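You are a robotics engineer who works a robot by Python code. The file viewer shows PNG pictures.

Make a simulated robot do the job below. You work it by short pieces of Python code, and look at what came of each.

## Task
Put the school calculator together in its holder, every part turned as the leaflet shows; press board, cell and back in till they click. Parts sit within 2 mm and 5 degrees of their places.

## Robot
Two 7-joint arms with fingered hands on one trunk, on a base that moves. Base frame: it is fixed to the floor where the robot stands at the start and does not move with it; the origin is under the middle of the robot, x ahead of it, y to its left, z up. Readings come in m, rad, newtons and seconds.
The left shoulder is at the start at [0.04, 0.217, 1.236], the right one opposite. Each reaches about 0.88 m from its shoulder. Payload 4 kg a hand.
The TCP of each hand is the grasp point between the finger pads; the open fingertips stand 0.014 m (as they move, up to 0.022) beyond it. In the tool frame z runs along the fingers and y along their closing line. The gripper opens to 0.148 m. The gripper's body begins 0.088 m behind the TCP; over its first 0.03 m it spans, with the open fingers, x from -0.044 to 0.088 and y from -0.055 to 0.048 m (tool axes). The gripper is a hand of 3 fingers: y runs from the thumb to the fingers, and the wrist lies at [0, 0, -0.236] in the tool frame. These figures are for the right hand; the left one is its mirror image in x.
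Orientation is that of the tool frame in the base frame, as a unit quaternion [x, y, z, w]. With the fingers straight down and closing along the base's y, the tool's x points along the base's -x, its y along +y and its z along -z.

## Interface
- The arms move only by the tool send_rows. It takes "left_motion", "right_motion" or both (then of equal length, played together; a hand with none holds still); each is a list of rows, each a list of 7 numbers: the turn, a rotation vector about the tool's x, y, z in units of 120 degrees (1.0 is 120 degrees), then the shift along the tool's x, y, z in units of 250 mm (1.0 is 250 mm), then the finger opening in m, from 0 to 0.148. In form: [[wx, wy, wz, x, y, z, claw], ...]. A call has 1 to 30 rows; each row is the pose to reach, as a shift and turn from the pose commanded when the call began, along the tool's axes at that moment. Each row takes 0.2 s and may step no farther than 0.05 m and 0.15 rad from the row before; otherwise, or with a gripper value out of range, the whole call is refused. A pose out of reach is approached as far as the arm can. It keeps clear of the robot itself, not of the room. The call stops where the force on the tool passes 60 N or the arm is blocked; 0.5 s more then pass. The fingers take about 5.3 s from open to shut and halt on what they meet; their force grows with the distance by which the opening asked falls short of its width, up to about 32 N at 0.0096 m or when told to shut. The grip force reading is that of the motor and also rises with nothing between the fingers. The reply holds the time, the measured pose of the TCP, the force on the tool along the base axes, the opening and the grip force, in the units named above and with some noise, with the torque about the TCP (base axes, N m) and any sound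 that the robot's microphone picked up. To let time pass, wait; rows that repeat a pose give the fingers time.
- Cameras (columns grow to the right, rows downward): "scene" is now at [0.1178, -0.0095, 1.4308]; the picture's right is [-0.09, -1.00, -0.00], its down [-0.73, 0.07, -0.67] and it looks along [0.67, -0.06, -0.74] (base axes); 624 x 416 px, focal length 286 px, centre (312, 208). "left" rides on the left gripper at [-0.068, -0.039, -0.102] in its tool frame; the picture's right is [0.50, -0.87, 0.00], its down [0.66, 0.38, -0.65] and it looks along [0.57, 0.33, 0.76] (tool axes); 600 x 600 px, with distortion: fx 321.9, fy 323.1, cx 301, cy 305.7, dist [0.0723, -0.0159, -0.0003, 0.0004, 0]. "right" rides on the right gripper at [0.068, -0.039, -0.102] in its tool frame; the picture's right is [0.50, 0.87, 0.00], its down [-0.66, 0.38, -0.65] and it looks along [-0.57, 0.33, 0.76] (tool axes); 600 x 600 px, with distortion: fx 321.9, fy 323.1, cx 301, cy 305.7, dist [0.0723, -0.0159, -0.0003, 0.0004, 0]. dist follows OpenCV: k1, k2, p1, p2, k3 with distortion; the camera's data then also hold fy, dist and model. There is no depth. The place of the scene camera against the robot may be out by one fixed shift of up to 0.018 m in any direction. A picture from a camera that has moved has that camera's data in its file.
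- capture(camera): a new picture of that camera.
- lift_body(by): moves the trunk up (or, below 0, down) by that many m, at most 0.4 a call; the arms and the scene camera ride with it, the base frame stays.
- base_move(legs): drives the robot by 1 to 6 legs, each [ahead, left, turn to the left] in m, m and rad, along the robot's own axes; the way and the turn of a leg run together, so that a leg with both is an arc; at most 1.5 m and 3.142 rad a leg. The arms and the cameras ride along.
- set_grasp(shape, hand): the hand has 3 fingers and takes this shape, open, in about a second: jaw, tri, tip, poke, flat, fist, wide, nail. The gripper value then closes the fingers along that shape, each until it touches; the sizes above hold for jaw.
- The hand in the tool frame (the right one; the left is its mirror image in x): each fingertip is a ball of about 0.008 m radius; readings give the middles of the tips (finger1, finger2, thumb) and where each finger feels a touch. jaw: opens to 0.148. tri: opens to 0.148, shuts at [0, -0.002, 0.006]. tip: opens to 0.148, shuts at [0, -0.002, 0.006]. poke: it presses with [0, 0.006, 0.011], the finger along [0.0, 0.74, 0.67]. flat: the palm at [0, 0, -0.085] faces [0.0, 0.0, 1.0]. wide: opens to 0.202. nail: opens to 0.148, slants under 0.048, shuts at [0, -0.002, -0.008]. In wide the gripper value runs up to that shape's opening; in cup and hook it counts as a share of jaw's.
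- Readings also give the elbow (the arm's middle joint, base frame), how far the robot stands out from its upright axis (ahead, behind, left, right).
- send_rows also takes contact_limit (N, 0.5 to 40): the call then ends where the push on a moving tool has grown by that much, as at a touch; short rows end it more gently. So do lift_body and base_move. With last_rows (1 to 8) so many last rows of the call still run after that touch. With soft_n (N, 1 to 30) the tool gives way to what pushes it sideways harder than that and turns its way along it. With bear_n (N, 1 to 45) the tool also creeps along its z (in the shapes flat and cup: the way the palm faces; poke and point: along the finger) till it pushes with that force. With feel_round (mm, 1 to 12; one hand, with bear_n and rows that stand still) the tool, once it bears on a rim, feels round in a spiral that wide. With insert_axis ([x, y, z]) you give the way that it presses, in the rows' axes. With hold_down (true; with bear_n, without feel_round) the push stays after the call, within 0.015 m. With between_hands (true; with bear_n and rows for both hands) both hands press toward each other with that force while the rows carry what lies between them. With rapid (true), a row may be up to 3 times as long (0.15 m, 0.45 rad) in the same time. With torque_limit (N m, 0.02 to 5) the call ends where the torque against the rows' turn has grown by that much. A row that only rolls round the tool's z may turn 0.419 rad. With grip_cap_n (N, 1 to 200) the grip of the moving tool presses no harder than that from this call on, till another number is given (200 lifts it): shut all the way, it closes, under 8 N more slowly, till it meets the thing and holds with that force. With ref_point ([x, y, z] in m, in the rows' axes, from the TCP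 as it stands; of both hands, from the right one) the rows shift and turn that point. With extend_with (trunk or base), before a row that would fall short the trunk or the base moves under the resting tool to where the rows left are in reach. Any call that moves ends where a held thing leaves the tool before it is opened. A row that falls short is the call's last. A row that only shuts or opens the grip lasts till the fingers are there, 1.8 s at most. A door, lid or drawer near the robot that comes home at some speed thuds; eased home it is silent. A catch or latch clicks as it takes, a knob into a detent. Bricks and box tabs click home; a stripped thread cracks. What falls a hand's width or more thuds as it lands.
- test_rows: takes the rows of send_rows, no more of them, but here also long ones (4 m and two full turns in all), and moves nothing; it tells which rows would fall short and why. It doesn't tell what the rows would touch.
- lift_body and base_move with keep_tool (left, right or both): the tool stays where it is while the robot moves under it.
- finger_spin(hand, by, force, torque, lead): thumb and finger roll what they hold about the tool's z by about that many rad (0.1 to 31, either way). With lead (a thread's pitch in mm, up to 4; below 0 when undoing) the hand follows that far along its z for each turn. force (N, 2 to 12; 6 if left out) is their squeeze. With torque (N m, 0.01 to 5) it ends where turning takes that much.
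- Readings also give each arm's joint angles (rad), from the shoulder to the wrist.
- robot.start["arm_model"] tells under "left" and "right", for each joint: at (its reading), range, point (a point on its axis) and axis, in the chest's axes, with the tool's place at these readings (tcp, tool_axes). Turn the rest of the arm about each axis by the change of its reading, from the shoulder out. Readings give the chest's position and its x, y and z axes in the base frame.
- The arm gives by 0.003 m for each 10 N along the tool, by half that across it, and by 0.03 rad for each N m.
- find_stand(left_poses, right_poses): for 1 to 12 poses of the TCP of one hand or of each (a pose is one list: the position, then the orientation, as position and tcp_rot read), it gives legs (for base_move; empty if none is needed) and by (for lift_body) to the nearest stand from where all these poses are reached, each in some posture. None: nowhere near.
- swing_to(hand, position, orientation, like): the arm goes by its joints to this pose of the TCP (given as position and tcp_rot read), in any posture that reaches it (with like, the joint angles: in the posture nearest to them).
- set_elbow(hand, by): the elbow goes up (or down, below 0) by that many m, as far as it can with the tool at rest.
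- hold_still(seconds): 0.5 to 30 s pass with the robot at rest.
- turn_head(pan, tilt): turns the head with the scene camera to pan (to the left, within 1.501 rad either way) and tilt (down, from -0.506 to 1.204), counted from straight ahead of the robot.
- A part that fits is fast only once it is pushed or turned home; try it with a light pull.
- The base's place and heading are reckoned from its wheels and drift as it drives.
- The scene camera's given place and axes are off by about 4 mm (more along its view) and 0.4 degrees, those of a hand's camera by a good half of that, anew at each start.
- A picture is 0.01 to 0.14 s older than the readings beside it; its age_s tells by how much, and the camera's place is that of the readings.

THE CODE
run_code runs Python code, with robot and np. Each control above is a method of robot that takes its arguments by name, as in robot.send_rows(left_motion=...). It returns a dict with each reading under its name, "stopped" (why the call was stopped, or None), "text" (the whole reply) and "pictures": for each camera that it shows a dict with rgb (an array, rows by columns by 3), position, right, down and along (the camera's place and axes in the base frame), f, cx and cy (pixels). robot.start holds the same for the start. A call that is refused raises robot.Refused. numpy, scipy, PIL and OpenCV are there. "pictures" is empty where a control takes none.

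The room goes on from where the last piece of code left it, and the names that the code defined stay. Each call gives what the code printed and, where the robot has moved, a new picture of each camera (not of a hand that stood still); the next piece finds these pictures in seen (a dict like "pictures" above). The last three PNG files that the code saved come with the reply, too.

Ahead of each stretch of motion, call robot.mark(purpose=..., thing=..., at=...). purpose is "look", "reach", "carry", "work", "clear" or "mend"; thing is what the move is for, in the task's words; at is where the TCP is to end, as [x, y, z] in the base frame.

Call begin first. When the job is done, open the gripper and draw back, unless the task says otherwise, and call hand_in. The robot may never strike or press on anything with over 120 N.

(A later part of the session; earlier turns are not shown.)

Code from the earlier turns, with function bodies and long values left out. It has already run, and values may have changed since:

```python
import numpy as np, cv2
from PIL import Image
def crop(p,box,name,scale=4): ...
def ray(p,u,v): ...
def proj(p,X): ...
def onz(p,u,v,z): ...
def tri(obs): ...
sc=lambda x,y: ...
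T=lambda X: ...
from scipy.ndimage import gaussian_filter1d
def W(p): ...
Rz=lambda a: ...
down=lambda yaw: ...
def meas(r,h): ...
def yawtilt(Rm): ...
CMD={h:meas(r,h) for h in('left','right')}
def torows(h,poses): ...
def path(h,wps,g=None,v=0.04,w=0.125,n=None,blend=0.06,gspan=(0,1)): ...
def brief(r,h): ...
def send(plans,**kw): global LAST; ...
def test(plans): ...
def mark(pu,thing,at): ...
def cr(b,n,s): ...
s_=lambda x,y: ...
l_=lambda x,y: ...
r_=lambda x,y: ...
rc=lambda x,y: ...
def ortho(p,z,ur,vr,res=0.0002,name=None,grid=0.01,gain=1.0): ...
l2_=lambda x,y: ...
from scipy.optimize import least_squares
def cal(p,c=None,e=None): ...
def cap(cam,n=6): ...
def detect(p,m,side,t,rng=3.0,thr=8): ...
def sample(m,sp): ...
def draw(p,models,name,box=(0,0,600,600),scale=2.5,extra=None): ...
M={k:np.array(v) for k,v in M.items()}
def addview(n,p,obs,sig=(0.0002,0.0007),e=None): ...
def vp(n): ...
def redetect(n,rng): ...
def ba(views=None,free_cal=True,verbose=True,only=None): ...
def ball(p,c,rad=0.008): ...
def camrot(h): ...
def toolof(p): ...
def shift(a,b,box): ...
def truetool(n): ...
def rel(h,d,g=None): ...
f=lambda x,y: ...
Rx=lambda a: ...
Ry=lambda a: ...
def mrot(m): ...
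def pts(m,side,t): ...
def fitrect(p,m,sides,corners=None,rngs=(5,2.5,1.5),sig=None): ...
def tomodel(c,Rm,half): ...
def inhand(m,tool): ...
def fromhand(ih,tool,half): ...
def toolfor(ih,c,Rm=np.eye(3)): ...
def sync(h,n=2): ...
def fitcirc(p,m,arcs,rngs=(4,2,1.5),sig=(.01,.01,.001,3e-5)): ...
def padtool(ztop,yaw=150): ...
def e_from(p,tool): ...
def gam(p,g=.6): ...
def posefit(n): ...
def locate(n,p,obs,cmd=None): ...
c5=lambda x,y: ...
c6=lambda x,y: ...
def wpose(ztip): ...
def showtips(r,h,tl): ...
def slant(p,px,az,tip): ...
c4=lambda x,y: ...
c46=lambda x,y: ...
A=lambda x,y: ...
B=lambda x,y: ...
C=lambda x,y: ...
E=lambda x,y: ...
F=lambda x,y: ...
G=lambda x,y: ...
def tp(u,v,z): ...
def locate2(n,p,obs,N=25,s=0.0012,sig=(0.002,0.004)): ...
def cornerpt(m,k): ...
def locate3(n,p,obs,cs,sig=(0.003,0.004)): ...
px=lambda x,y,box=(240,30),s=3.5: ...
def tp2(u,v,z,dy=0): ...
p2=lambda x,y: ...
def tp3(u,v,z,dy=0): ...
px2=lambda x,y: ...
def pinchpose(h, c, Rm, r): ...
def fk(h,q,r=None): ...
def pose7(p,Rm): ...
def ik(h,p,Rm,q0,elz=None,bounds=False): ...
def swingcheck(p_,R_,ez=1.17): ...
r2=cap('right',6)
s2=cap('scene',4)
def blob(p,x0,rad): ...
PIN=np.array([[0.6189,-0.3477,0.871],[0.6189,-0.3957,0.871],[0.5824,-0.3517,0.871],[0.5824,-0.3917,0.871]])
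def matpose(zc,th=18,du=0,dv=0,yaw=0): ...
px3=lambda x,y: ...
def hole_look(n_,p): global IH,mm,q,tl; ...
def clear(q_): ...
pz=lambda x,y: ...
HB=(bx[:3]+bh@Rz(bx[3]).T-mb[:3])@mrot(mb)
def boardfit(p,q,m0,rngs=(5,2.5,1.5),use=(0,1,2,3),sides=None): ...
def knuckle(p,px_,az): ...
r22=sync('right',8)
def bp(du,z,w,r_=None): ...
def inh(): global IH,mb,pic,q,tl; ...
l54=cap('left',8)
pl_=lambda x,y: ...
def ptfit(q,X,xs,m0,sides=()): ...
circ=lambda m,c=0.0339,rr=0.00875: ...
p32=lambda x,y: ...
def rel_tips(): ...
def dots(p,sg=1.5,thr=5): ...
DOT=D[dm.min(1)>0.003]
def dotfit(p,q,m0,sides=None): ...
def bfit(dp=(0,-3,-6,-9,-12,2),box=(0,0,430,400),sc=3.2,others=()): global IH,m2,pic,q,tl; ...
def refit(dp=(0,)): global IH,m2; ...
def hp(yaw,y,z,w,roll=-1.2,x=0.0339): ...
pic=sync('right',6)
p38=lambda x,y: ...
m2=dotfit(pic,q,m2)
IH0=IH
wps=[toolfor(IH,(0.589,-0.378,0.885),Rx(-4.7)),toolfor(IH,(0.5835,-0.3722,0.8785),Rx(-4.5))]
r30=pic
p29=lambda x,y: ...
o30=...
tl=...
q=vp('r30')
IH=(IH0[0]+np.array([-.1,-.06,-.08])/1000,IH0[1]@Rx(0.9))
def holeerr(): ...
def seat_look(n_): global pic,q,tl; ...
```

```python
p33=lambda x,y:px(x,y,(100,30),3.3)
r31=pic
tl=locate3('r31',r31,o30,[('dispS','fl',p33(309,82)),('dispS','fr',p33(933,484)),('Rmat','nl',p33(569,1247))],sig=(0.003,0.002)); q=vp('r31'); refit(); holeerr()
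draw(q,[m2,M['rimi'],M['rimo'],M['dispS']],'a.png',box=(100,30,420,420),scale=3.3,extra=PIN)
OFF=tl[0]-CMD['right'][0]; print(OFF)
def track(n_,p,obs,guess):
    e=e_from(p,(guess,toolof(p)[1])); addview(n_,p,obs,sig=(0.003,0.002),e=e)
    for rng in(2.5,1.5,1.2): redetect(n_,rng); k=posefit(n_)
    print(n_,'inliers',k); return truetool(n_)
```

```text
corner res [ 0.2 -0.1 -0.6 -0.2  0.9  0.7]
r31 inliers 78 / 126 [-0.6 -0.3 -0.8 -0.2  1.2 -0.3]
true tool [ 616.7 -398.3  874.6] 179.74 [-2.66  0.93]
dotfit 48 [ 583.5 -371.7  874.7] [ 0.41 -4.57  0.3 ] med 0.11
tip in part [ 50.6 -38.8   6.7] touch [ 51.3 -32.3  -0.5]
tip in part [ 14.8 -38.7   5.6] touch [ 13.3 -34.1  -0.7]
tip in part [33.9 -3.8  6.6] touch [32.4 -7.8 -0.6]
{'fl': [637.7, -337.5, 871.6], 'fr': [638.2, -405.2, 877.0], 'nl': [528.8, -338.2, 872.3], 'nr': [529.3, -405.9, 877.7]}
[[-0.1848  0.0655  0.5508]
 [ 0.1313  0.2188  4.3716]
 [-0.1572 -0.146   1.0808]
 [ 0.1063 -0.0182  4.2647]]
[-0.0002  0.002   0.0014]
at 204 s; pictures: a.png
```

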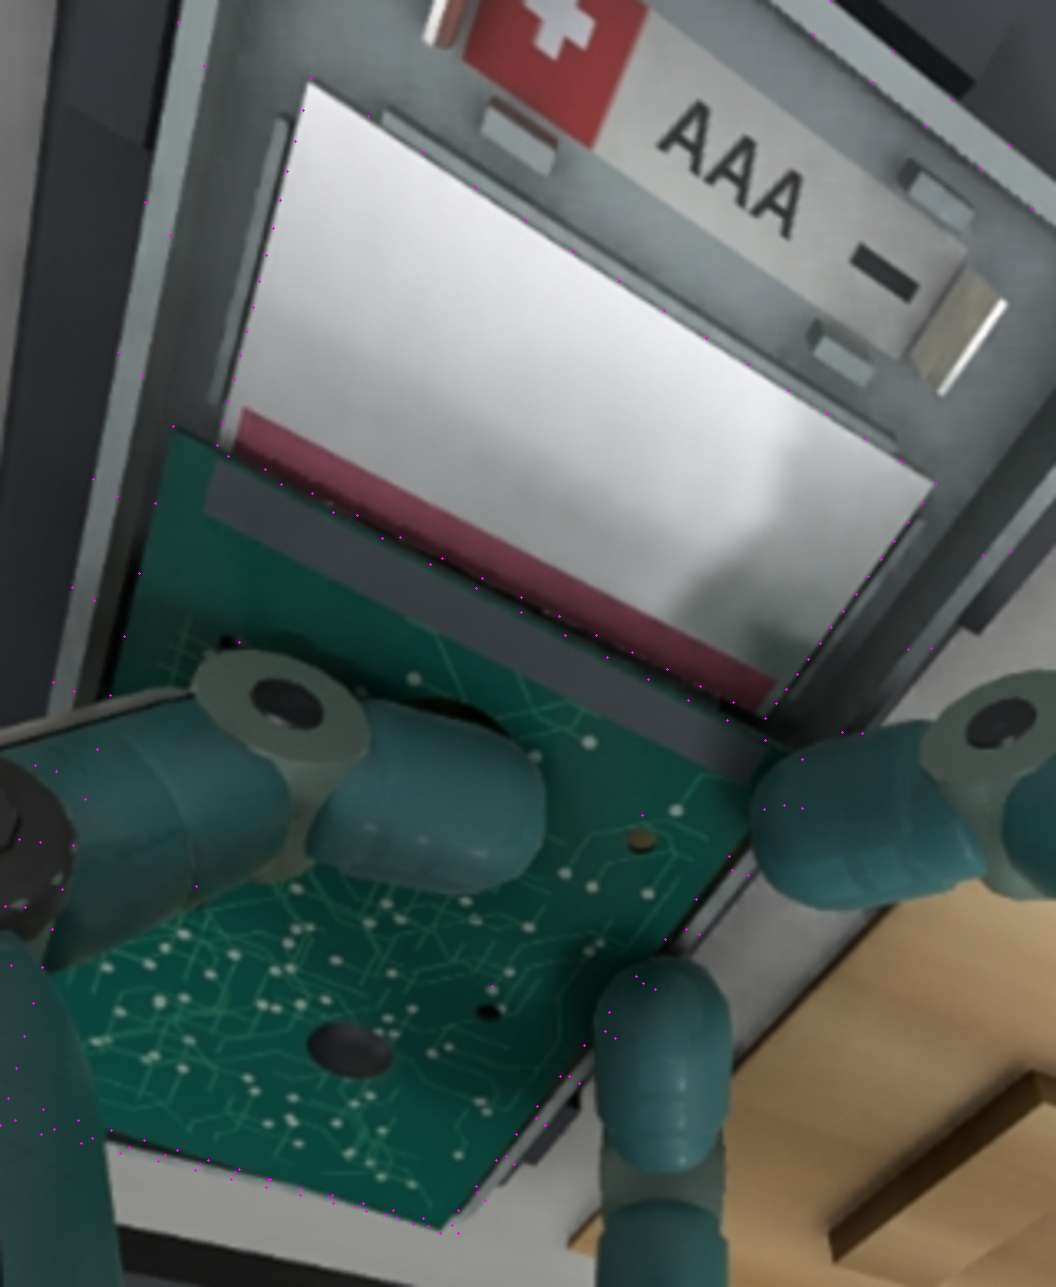

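```python
r=send({'right':[rel('right',[0,0,-0.0014]),rel('right',[0,0,-0.0026])]})
def seat_look(n_):
    global pic,tl,q
    pic=sync('right',4); tl=track(n_,pic,o30,CMD['right'][0]+OFF); q=vp(n_); refit(); holeerr()
    draw(q,[m2,M['rimi'],M['rimo'],M['dispS']],'a.png',box=(100,30,420,420),scale=3.3,extra=PIN)
seat_look('r32')
```

```text
t=204.3 stop=None right p=[ 0.6165 -0.3999  0.8735] yaw=179.52 tilt=[-2.6731  0.7943] F=[0.2392 0.5593 2.    ] Tq=[-0.0218 -0.005   0.04  ] w=0.0286 gf=4.1
   tips [[0.0176, 0.0116, -0.0093], [-0.0182, 0.0119, -0.0078], [0.0005, -0.0232, -0.0079]] q [1.471, 0.265, -2.093, 1.693, -2.105, 1.286, -0.426]
   extra {'right_touch': [[0.0182, 0.0069, -0.0018], [-0.018, 0.0071, -0.0017], [-0.0009, -0.0196, -0.0013]], "right joints allow a turn about the tool's z of": [4.014, -2.618]}
    []
read [ 616.3 -399.   871.8] 179.63 [-2.71  0.99]  cmd [ 616.9 -400.3  870.6] 179.38 [-2.72  0.64]
r32 inliers 77
true tool [ 616.7 -398.6  872.9] 179.71 [-2.75  0.98]
dotfit 48 [ 583.1 -372.1  872.6] [ 0.32 -4.55  0.41] med 0.1
tip in part [ 51.  -38.7   7.2] touch [ 51.6 -33.8  -0.2]
tip in part [ 15.2 -38.6   6. ] touch [ 15.4 -33.6   0.1]
tip in part [34.3 -3.7  7. ] touch [32.8 -7.1  0.3]
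{'fl': [637.4, -337.9, 869.5], 'fr': [637.8, -405.6, 874.9], 'nl': [528.5, -338.5, 870.4], 'nr': [528.9, -406.2, 875.7]}
[[-0.5216 -0.3421 -1.5274]
 [-0.2749 -0.1902  2.281 ]
 [-0.4996 -0.4958 -0.9352]
 [-0.294  -0.3692  2.2384]]
at 204 s; pictures: scene, a.png
```

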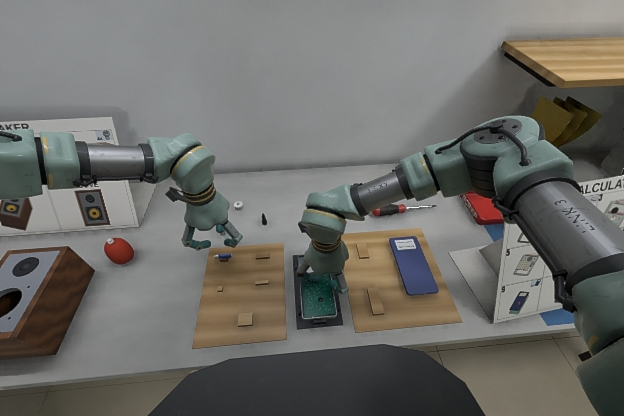

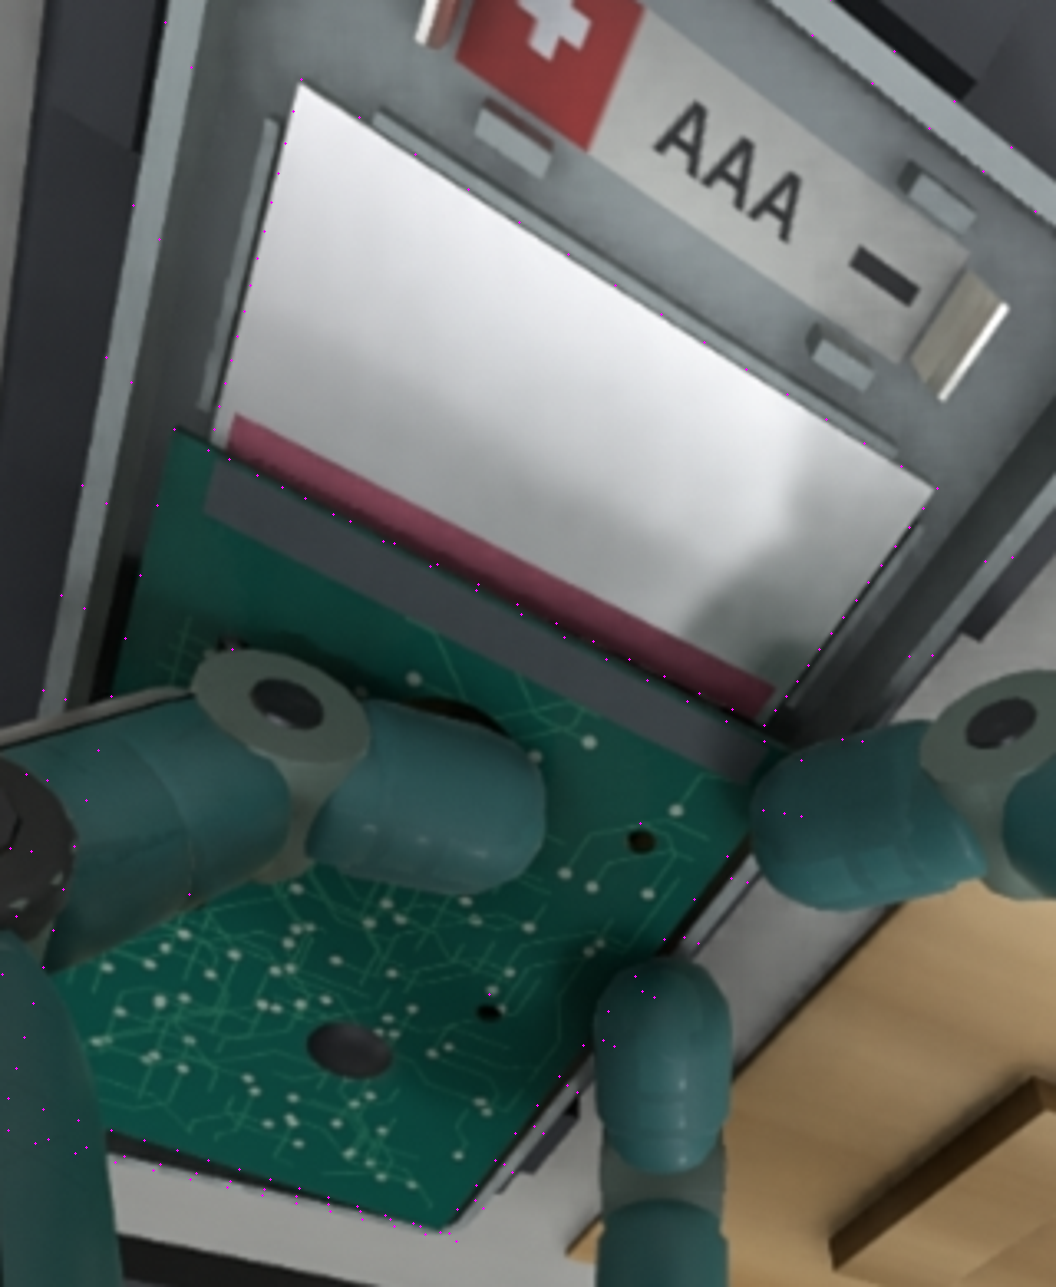

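```python
d=[0.0002,0.0003,0.0004]
r=send({'right':[rel('right',d,0.031),rel('right',d,0.036),rel('right',d,0.041)]})
pic=sync('right',4); r33=pic; tl=track('r33',pic,o30,CMD['right'][0]+OFF+[0,-0.0002,0.0005]); q=vp('r33')
best=None; dd=dots(pic,1.4,5)
for z in np.arange(0.867,0.874,0.0003):
    for ro in np.arange(-4,2.1,1):
        c=np.array([0.5835,-0.3717,z]); sc_=np.minimum(np.linalg.norm(proj(q,c+DOT@Rx(ro).T)[:,None]-dd[None],axis=2).min(1),4).sum()
        if best is None or sc_<best[0]: best=(sc_,c,Rx(ro))
m2=dotfit(pic,q,tomodel(best[1],best[2],M['board'][4:6]),sides=[('f',-0.7,0.9)]); holeerr(); IH=inhand(m2,tl); rel_tips()
draw(q,[m2,M['rimi'],M['rimo'],M['dispS']],'a.png',box=(100,30,420,420),scale=3.3,extra=PIN)
```

```text
t=206.0 stop=None right p=[ 0.616  -0.3975  0.873 ] yaw=179.63 tilt=[-2.6735  0.7916] F=[-0.8246 -0.0049  4.8   ] Tq=[-0.041  -0.0415  0.    ] w=0.0424 gf=0.0
   tips [[0.026, 0.0144, -0.0093], [-0.0259, 0.0151, -0.0084], [0.0003, -0.0278, -0.0082]] q [1.471, 0.262, -2.091, 1.691, -2.105, 1.286, -0.426]
   extra {'left_mean force': [0.11, -0.1, -0.1], 'right_mean force': [-0.94, 0.57, 4.55], 'right_touch': [[0.0228, 0.0111, -0.0003], [-0.0233, 0.0106, 0.0002], None], "right joints allow a turn about the tool's z of": [4.014, -2.618]}
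    []
read [ 616.4 -397.9  874.2] 179.68 [-2.69  0.88]  cmd [ 617.1 -400.   871. ] 179.38 [-2.72  0.64]
r33 inliers 94
true tool [ 616.5 -397.8  872.3] 179.72 [-2.71  0.88]
dotfit 52 [ 583.9 -372.6  868.5] [0.24 0.09 0.15] med 0.1
[[ 0.326  -0.7584 -3.5889]
 [ 0.4867 -0.758  -3.6677]
 [ 0.3397 -0.8807 -3.5031]
 [ 0.4737 -0.8805 -3.5688]]
tip in part [ 58.4 -39.5  13.7] touch [ 55.1 -36.6   4.5]
tip in part [  6.5 -39.7  13.4] touch [  9.  -35.7   4.6]
tip in part [33.1  2.8 10.8] touch None
at 206 s; pictures: scene, right, a.png
```

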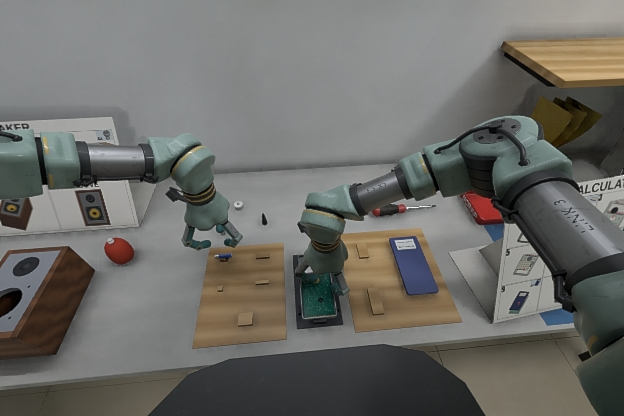

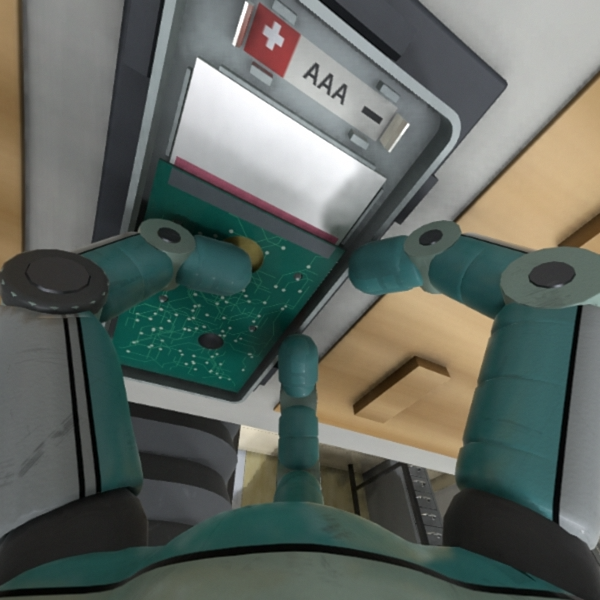

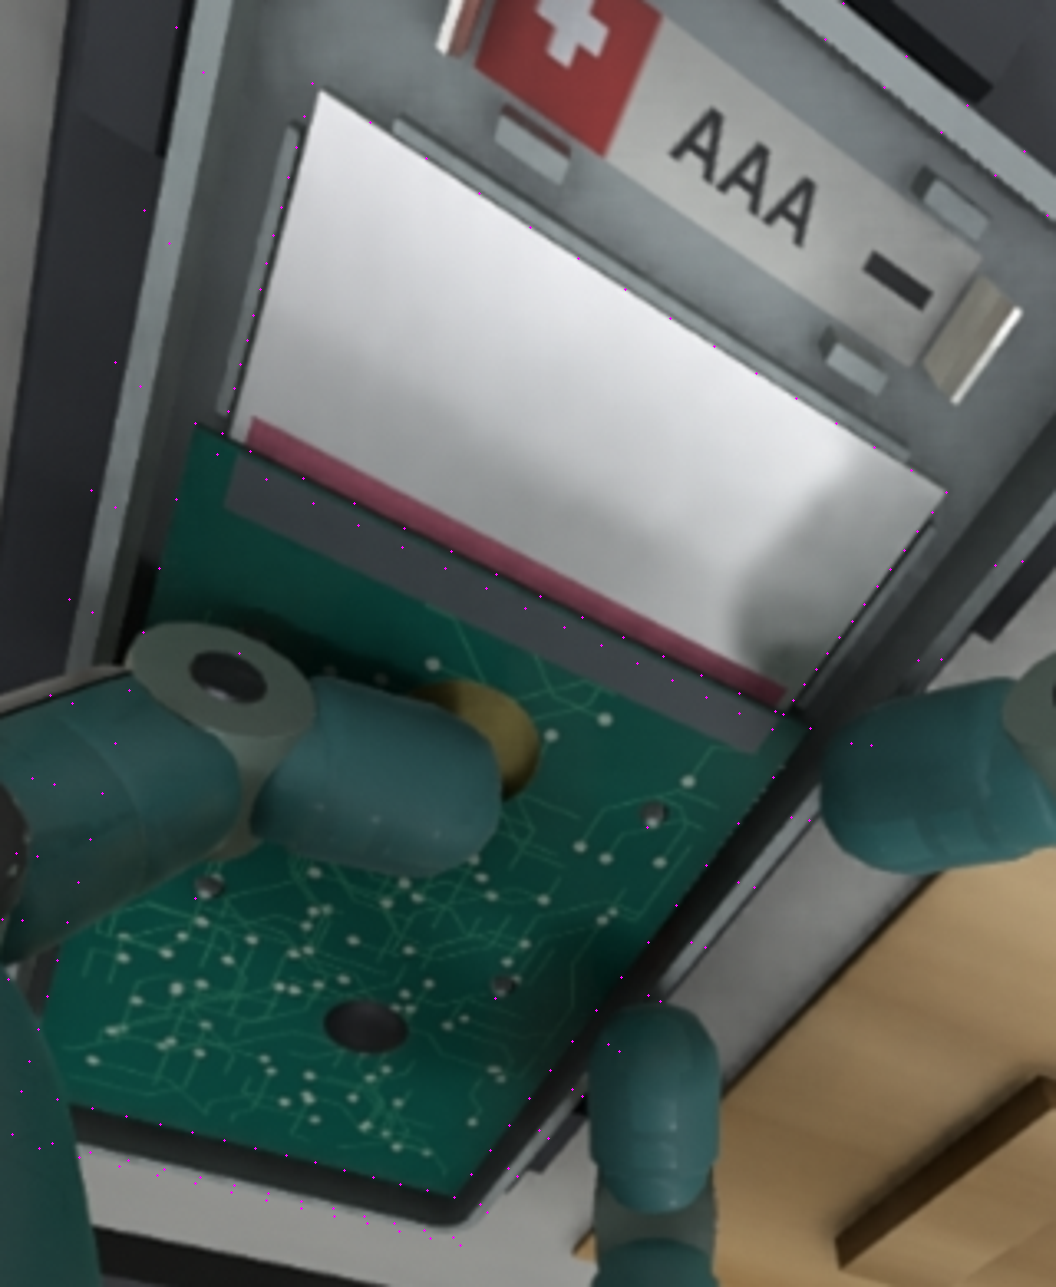

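```python
CMD['right']=(CMD['right'][0]+OFF,CMD['right'][1])
Rp=down(180); pp=np.array([0.594,-0.3745,0.8695])
mark('work','board',pp)
rows=path('right',[((0.613,-0.394,0.8775),CMD['right'][1]),((0.597,-0.377,0.877),Rp),(pp+[0,0,0.001],Rp)],g=0.015,n=6,blend=0.04)
rows[0]=(rows[0][0]+[0,0,0.0015],rows[0][1],0.041)
rows+=[(pp+[0,0,-z],Rp,0.015) for z in (0.0005,0.002,0.0035,0.005)]
r=send({'right':rows}); print(r['text'][-600:])
pic=sync('right',4); r34=pic
```

```text
t=208.6 stop=None right p=[ 0.5919 -0.3741  0.8666] yaw=-179.80 tilt=[0.0269 0.2275] F=[-1.4026 -0.6875  5.2   ] Tq=[ 0.0654  0.0149 -0.04  ] w=0.014 gf=1.2
   tips [[0.0112, 0.0057, -0.0103], [-0.0101, 0.006, -0.0098], [-0.0003, -0.0126, -0.01]] q [1.436, 0.248, -2.077, 1.758, -2.176, 1.26, -0.318]
   extra {'right_touch': [[0.0107, 0.0064, -0.0018], [-0.0094, 0.0059, -0.0017], [-0.0001, -0.04, -0.0083]], "right joints allow a turn about the tool's z of": [3.84, -2.793], 'heard': 'snap'}
    []
3, -0.0126, -0.01]]
right_touch: [[0.0107, 0.0064, -0.0018], [-0.0094, 0.0059, -0.0017], [-0.0001, -0.04, -0.0083]]
right_joint angles: [1.436, 0.248, -2.077, 1.758, -2.176, 1.26, -0.318]
right_elbow: [0.7005, -0.4661, 1.2413]
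right joints allow a turn about the tool's z of: [3.84, -2.793]
trunk travel left (down, up): [-0.477, 0.028]
robot x, y, heading: [0.2479, -0.2814, 0.237]
stands out: [0.603, 0.276, 0.465, 0.347]
chest position: [0.2529, -0.2832, 1.3058]
chest axes: [[0.9724, 0.2333, -0.0045], [-0.2333, 0.9724, -0.0006], [0.0042, 0.0017, 1.0]]
head pan, tilt: [-0.093, 0.826]
heard: snap
read [ 592.4 -374.6  866.1] -179.87 [0.16 0.21]  cmd [ 594.  -374.5  864.5] 180.0 [0. 0.]
at 209 s; pictures: scene, right
```

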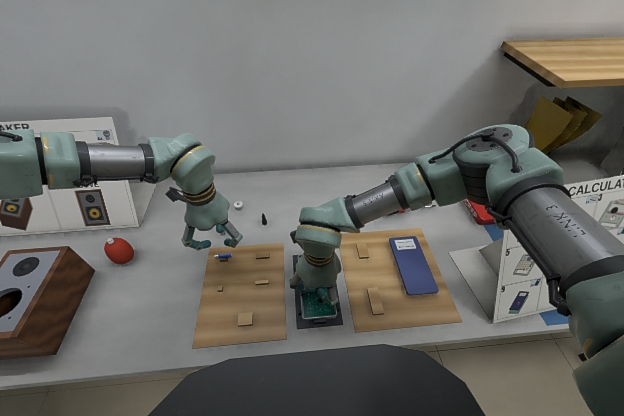

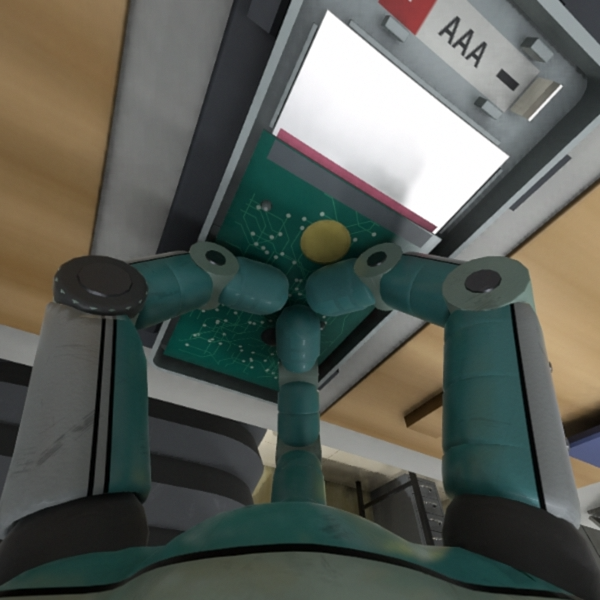

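```python
crop(r34,(140,0,600,420),'b.png',3)
o34={'dispS':['l','r','f'],'rimi':[('l',0.15,0.55),('r',0.35,0.8)],'rimo':[('l',0.15,0.55),('r',0.35,0.8)]}
pic=r34
tl=locate3('r34',r34,o34,[('dispS','fl',(327.5,10.5)),('dispS','fr',(508.5,157.5))],sig=(0.003,0.002)); q=vp('r34')
def seated_board():
    global m2
    best=None; dd=dots(pic,1.4,5)
    for z in np.arange(0.866,0.872,0.0003):
        for du in(-0.0007,0,0.0007):
          for dv in(-0.0007,0,0.0007):
            c=np.array([0.5835+du,-0.3717+dv,z]); sc_=np.minimum(np.linalg.norm(proj(q,c+DOT)[:,None]-dd[None],axis=2).min(1),3).sum()
            if best is None or sc_<best[0]: best=(sc_,c)
    m2=dotfit(pic,q,tomodel(best[1],np.eye(3),M['board'][4:6]),sides=[('l',0.5,0.9)]); holeerr()
seated_board()
draw(q,[m2,M['rimi'],M['rimo'],M['dispS']],'a.png',box=(140,0,600,420),scale=3,extra=PIN)
```

```text
corner res [-0.2  0.2  0.2 -0.2]
r34 inliers 85 / 98 [-0.1 -0.7 -0.8 -0.5 -0.3  0.4]
true tool [ 593.2 -374.   866.3] -179.9 [0.14 0.23]
dotfit 36 [ 583.7 -371.7  868.2] [-0.05  0.27  0.14] med 0.08
[[ 0.2048 -0.078  -3.82  ]
 [ 0.1231 -0.0774 -4.0447]
 [ 0.1982 -0.0162 -3.748 ]
 [ 0.1301 -0.0157 -3.9353]]
at 209 s; pictures: b.png, a.png
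```

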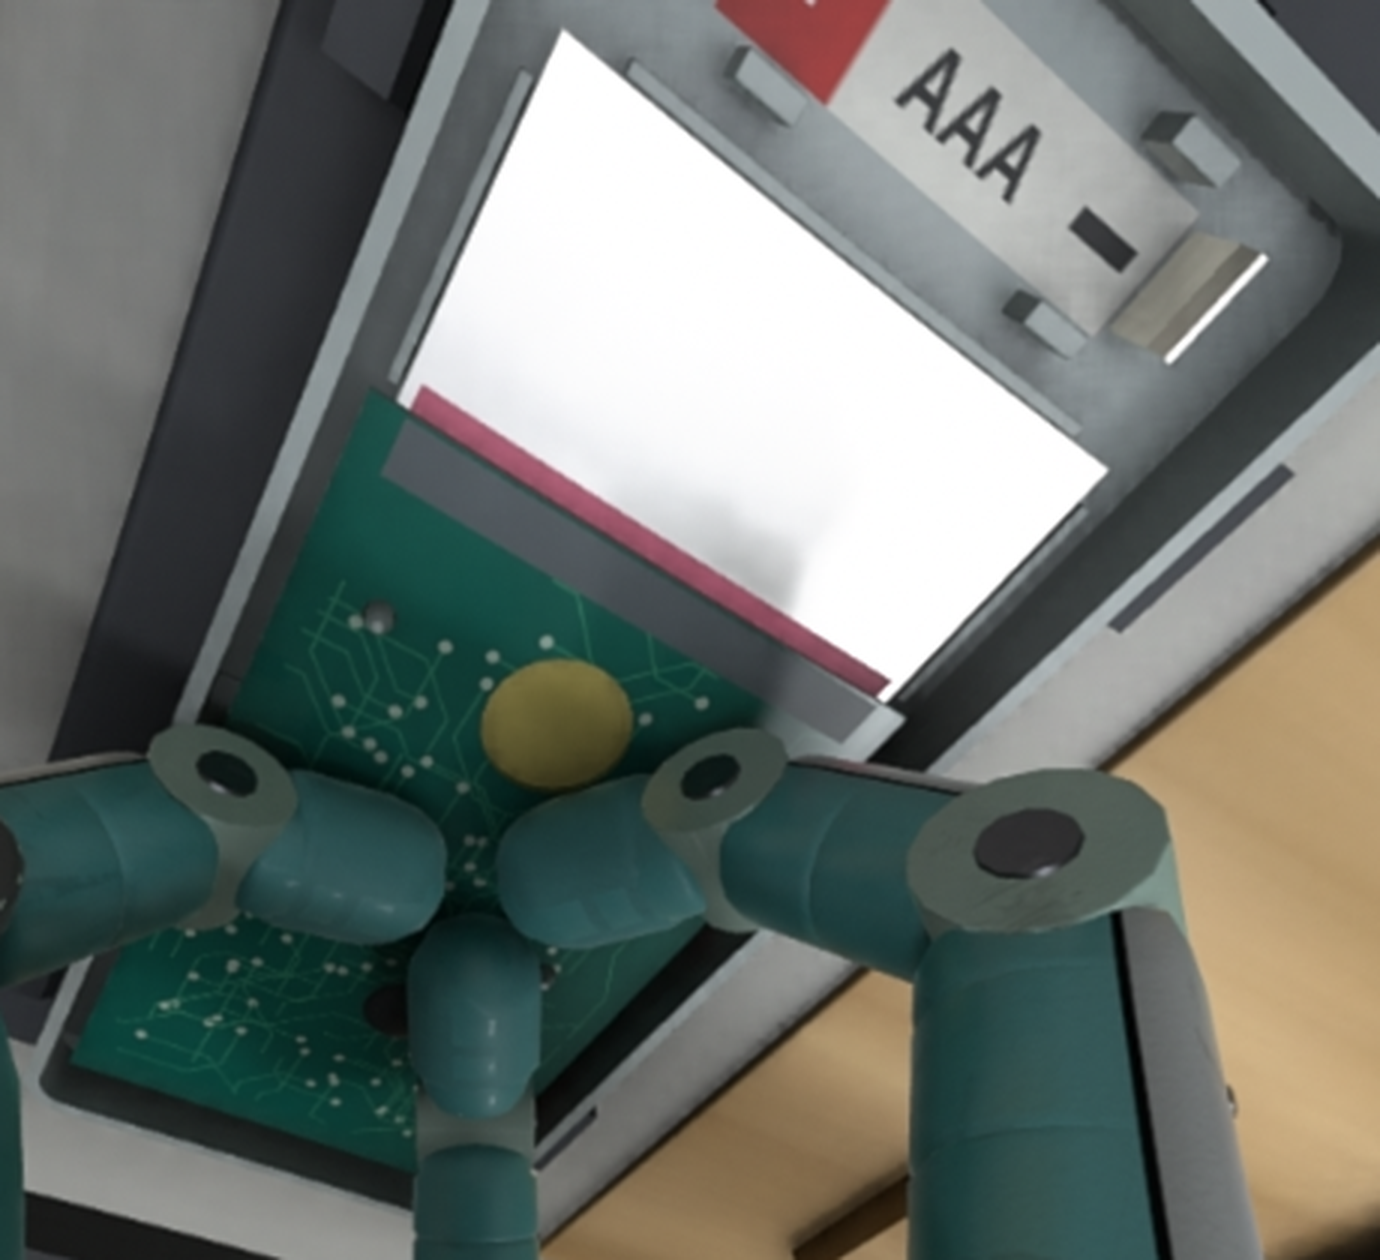

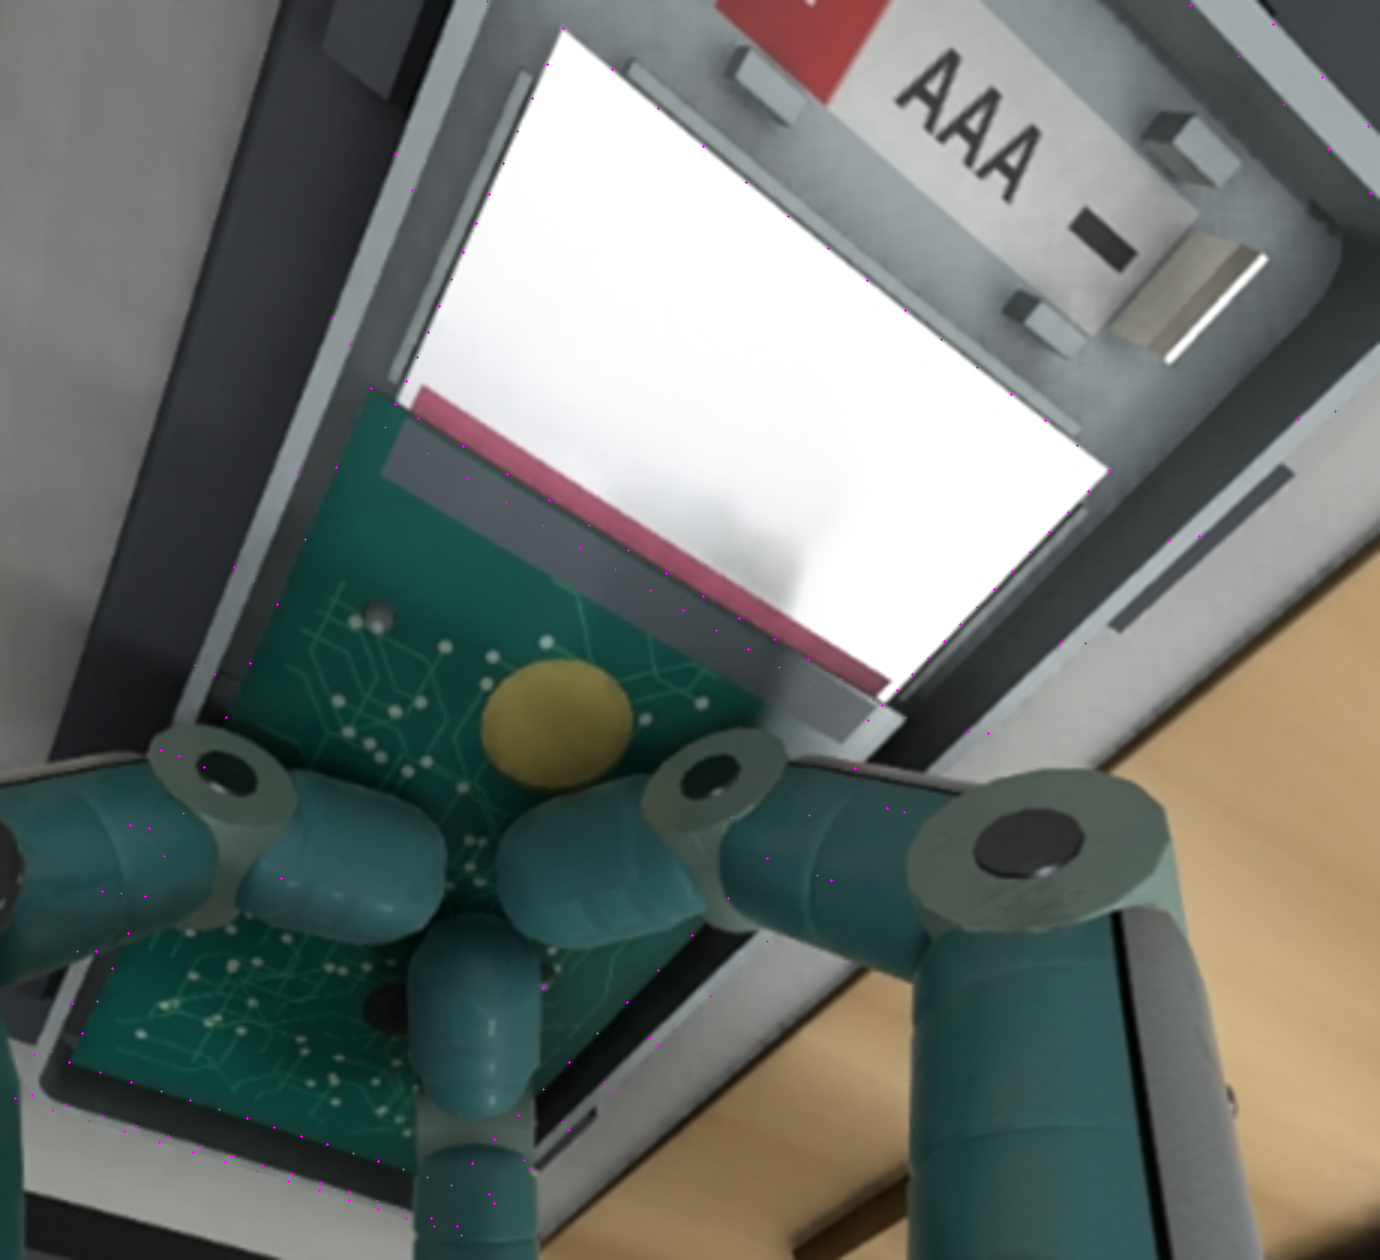

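```python
M['boardS']=m2[:6].copy(); tl34=tl
def tri2(obs):
    A=np.zeros((3,3)); b=np.zeros(3)
    for q_,x in obs:
        o,d=ray(q_,*x); d=d/np.linalg.norm(d); Pm=np.eye(3)-np.outer(d,d); A+=Pm; b+=Pm@o
    X=np.linalg.solve(A,b); return X,[np.round(np.linalg.norm(proj(q_,X[None])[0]-x),1) for q_,x in obs]
p3=lambda x,y:px(x,y,(140,0),3)
q30,q34=vp('r30'),vp('r34')
for nm,a,b in (('contactR far',(1165,341),(1266,257)),('contactR near',(1113,419),(1168,362)),('label fr',(1136,300),(1198,213)),('label nr',(1078,391),(1099,334)),('red nr',(823,215),(828,105))):
    print(nm,tri2([(q30,p29(*a)),(q34,p3(*b))]))
ortho(q30,0.8639,(0.662,0.694),(-0.402,-0.341),0.00005,'a.png',grid=0.005)
print('leaflet',tri2([(cal(r2),(365,345)),(s2,(507,191))]))
crop(l54,(250,120,370,240),'b.png',9)
crop(r22,(70,290,180,345),'c.png',12)
```

```text
contactR far (array([ 0.682 , -0.3956,  0.8733]), [np.float64(0.1), np.float64(0.2)])
contactR near (array([ 0.674 , -0.3958,  0.873 ]), [np.float64(0.1), np.float64(0.1)])
label fr (array([ 0.6829, -0.3938,  0.8638]), [np.float64(0.5), np.float64(0.6)])
label nr (array([ 0.6733, -0.3934,  0.8652]), [np.float64(0.1), np.float64(0.1)])
red nr (array([ 0.6732, -0.3615,  0.8643]), [np.float64(0.1), np.float64(0.2)])
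leaflet (array([ 0.6333, -0.7412,  1.1221]), [np.float64(5.7), np.float64(3.9)])
at 209 s; pictures: a.png, b.png, c.png
```

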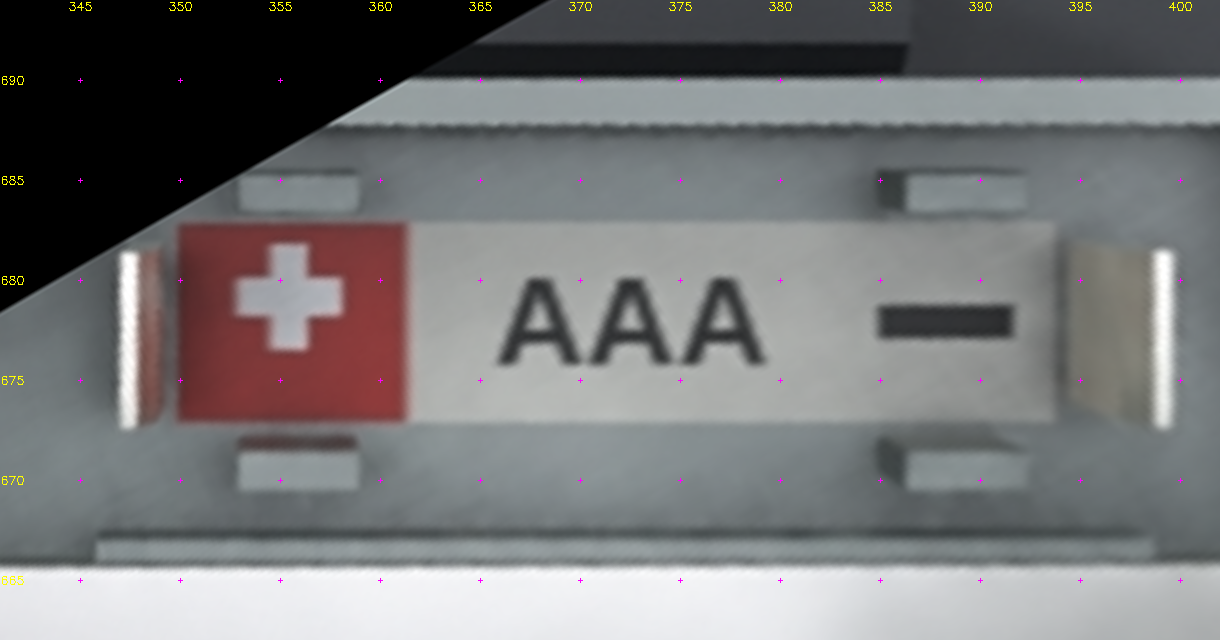

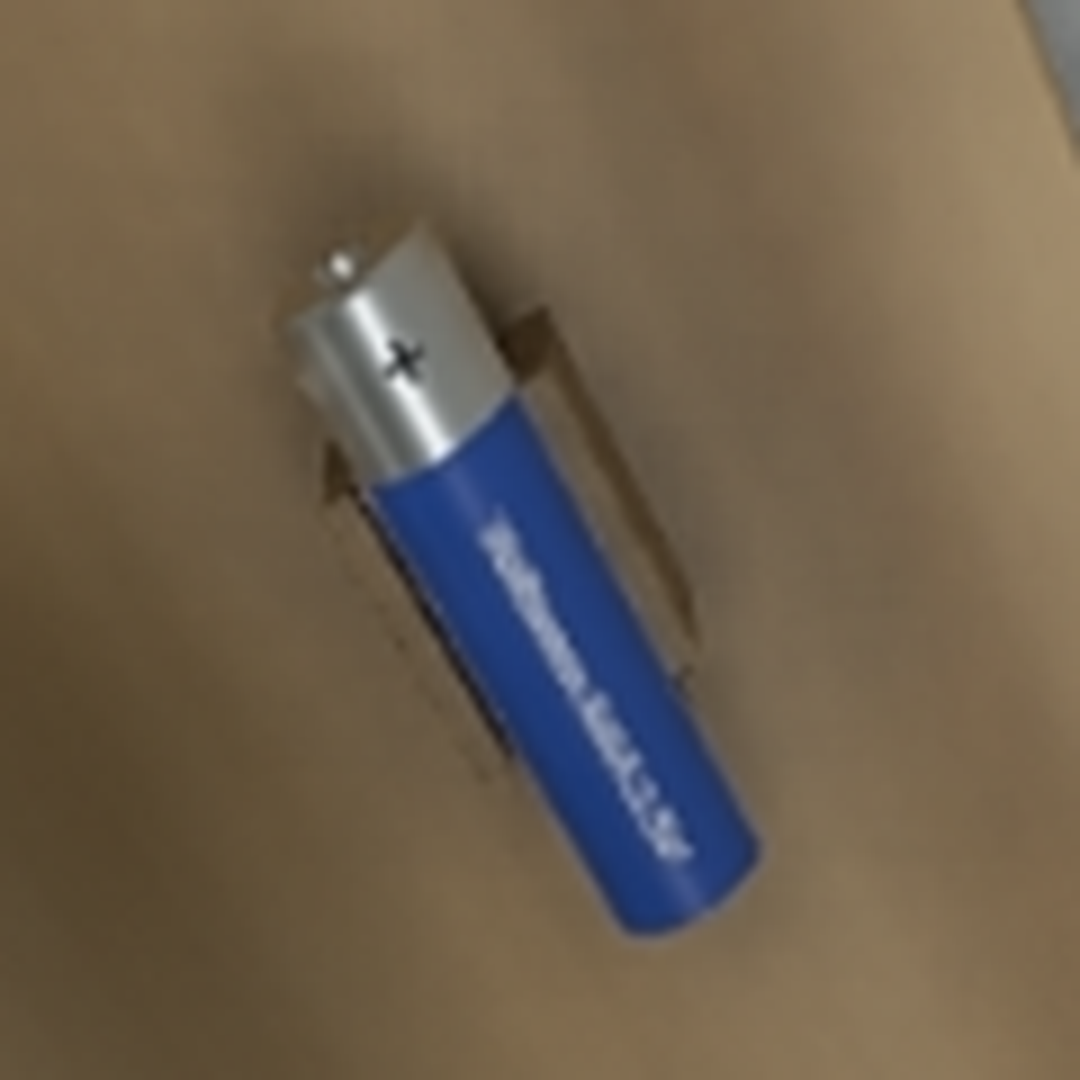

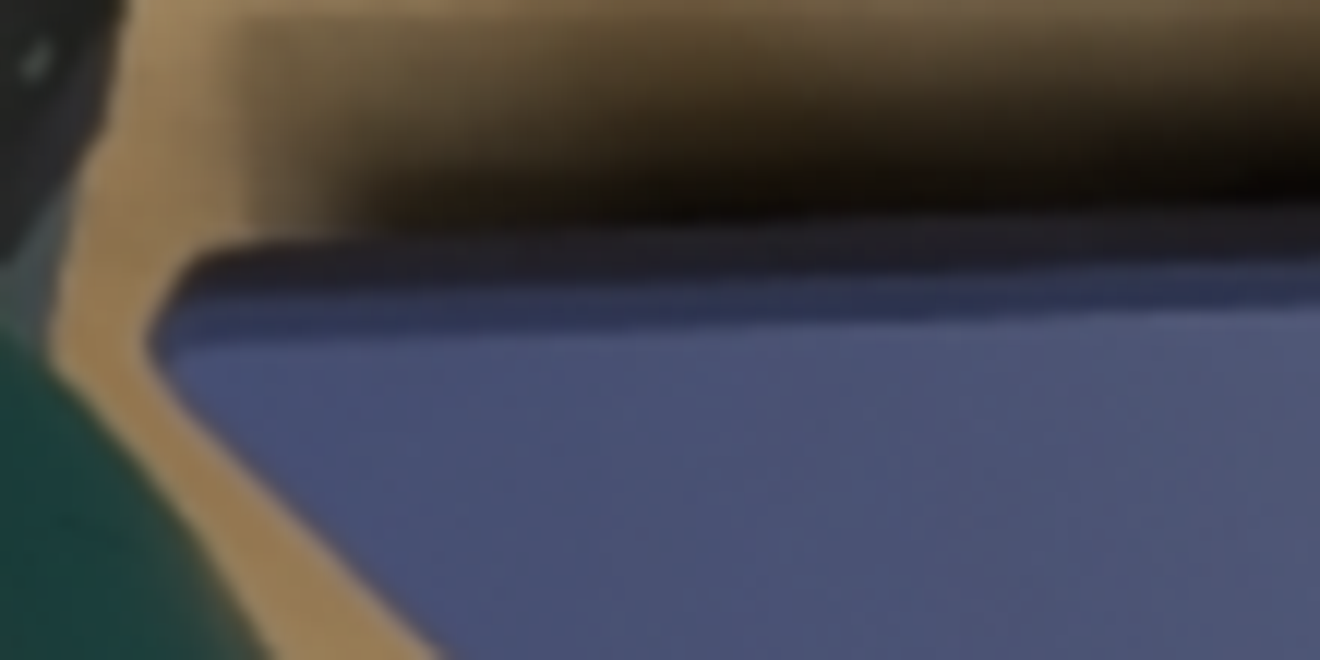

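```python
c0=np.array([0.707,-0.140,0.864]); ims=[]; VW={}
for n_ in ('l3','l6','l7','l15','l17','l31','l35','l38'):
    q_=vp(n_); x=proj(q_,c0[None])[0]; print(n_,np.round(x),np.round((q_['position']-c0)*1000))
    c=np.round(x).astype(int); VW[n_]=c-80
    pp=np.clip(255*(q_['rgbf']/255)**0.7,0,255).astype(np.uint8)
    ims.append(np.array(Image.fromarray(pp).crop((c[0]-80,c[1]-80,c[0]+80,c[1]+80)).resize((480,480),Image.BICUBIC)))
Image.fromarray(np.vstack([np.hstack(ims[:3]),np.hstack(ims[3:6])])).save('a.png')
```

```text
l3 [559.  -6.] [-51.  28. 103.]
l6 [514.   5.] [-50.  29. 123.]
l7 [614. 195.] [-99.  37.  84.]
l15 [273. 110.] [ 15.  12. 102.]
l17 [270. 112.] [15. 11. 92.]
l31 [-300.  728.] [-155.  -17.  112.]
l35 [-9808.  7566.] [-150.  -15.   99.]
l38 [-1855.  1778.] [-149.   -6.  101.]
at 209 s; pictures: a.png
```

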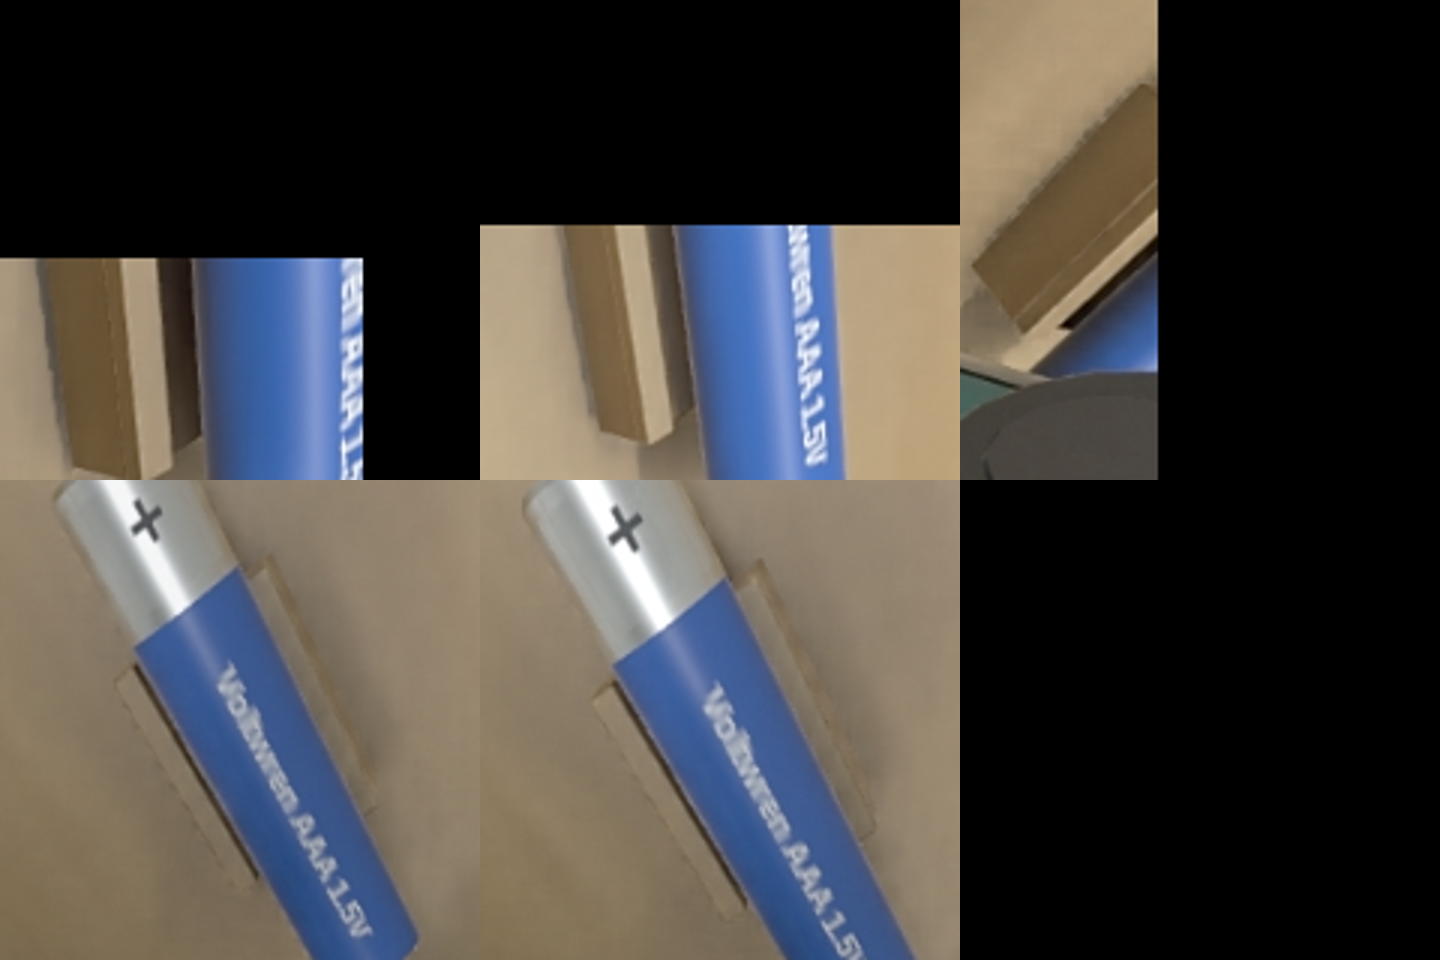

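```python
vx=lambda n_,x,y:tuple((np.array([x,y])+.5)/3-.5+VW[n_])
print('rail top outer',tri2([(vp('l6'),vx('l6',168,443)),(vp('l7'),vx('l7',62,335)),(vp('l17'),vx('l17',251,441)),(vp('l15'),vx('l15',240,413))]))
print('rail bottom',tri2([(vp('l6'),vx('l6',120,431)),(vp('l7'),vx('l7',12,266))]))
def cylsil(q_,c,t,side,rad=0.00525):
    ax=Rz(c[3])@Rx(c[4])@np.array([0,1.,0]); P_=c[:3]+t[:,None]*ax; d=q_['position']-c[:3]; d-=ax*(d@ax); L=np.linalg.norm(d); d/=L; n_=np.cross(ax,d); sn=rad/L
    return P_+rad*(sn*d+side*np.sqrt(1-sn*sn)*n_)
def cyldet(q_,c,t,side,rng):
    x=proj(q_,cylsil(q_,c,t,side)); tg=proj(q_,cylsil(q_,c,t+1e-4,side))-x; tg/=np.linalg.norm(tg,axis=1)[:,None]; nr=np.stack([-tg[:,1],tg[:,0]],1)
    img=q_['rgbf'][...,2]-q_['rgbf'][...,1]; s=np.arange(-rng-2,rng+2.01,.125); out=[]
    for i in range(len(t)):
        if not(6<x[i,0]<593 and 6<x[i,1]<593): continue
        qq=(x[i]+s[None,:,None]*nr[i]+np.array([-1,0,1])[:,None,None]*tg[i]).astype(np.float32)
        g=abs(gaussian_filter1d(cv2.remap(img,qq[...,0],qq[...,1],cv2.INTER_CUBIC).mean(0),5,order=1))[16:-16]*8; k=g.argmax()
        if k in(0,len(g)-1) or g[k]<4: continue
        out.append((t[i],*(x[i]+s[16+k]*nr[i]),*nr[i]))
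    return np.array(out).reshape(-1,5)
def cylfit(qs,c,t=np.linspace(-0.02,0.009,14),rngs=(12,6,2),plus=(),prior=None):
    c=np.array(c,float); c0=c.copy(); prior=np.array(prior or [.01,.001 if not plus else .01,.01,10,.1])
    for rng in rngs:
        dd=[(q_,sd,cyldet(q_,c,t,sd,rng)) for q_ in qs for sd in(1,-1)]; dd=[x for x in dd if len(x[2])]
        def f(x):
            Rm=Rz(x[3])@Rx(x[4])
            return np.concatenate([((proj(q_,cylsil(q_,x,d[:,0],sd))-d[:,1:3])*d[:,3:5]).sum(1) for q_,sd,d in dd]+[proj(q_,(x[:3]+Rm@np.array(X))[None])[0]-xx for q_,X,xx in plus]+[(x-c0)/prior])
        s=least_squares(f,c,x_scale=[1e-3]*3+[1,1],loss='soft_l1',f_scale=.5); c=s.x
    print('cell',np.round(c[:3]*1000,1),np.round(c[3:],2),'n',sum(len(d) for _,_,d in dd),'med',np.round(np.median(abs(s.fun)),2)); return c
def cylpts(q_,c):
    Rm=Rz(c[3])@Rx(c[4]); a=np.linspace(0,6.28,24); t=np.linspace(-0.0222,0.021,12)
    return np.concatenate([c[:3]+np.c_[r_*np.cos(a),np.full(24,y),r_*np.sin(a)]@Rm.T for y,r_ in((-0.02225,0.00525),(0.021,0.00525),(0.02225,0.0018))]+[cylsil(q_,c,t,1),cylsil(q_,c,t,-1)])
cc=cylfit([vp(n_) for n_ in('l3','l6','l15','l17')],[0.707,-0.14,0.8655,0,0])
draw(vp('l15'),[],'a.png',box=(180,0,370,220),scale=5,extra=cylpts(vp('l15'),cc))
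draw(cal(l54),[],'b.png',box=(250,120,370,240),scale=8,extra=cylpts(cal(l54),cc))
```

```text
rail top outer (array([ 0.6991, -0.1522,  0.8646]), [np.float64(1.9), np.float64(1.1), np.float64(4.0), np.float64(1.0)])
rail bottom (array([ 0.6988, -0.1516,  0.8532]), [np.float64(0.0), np.float64(0.0)])
cell [ 707.8 -140.   868.3] [-0.14  0.  ] n 81 med 0.44
at 209 s; pictures: a.png, b.png
```

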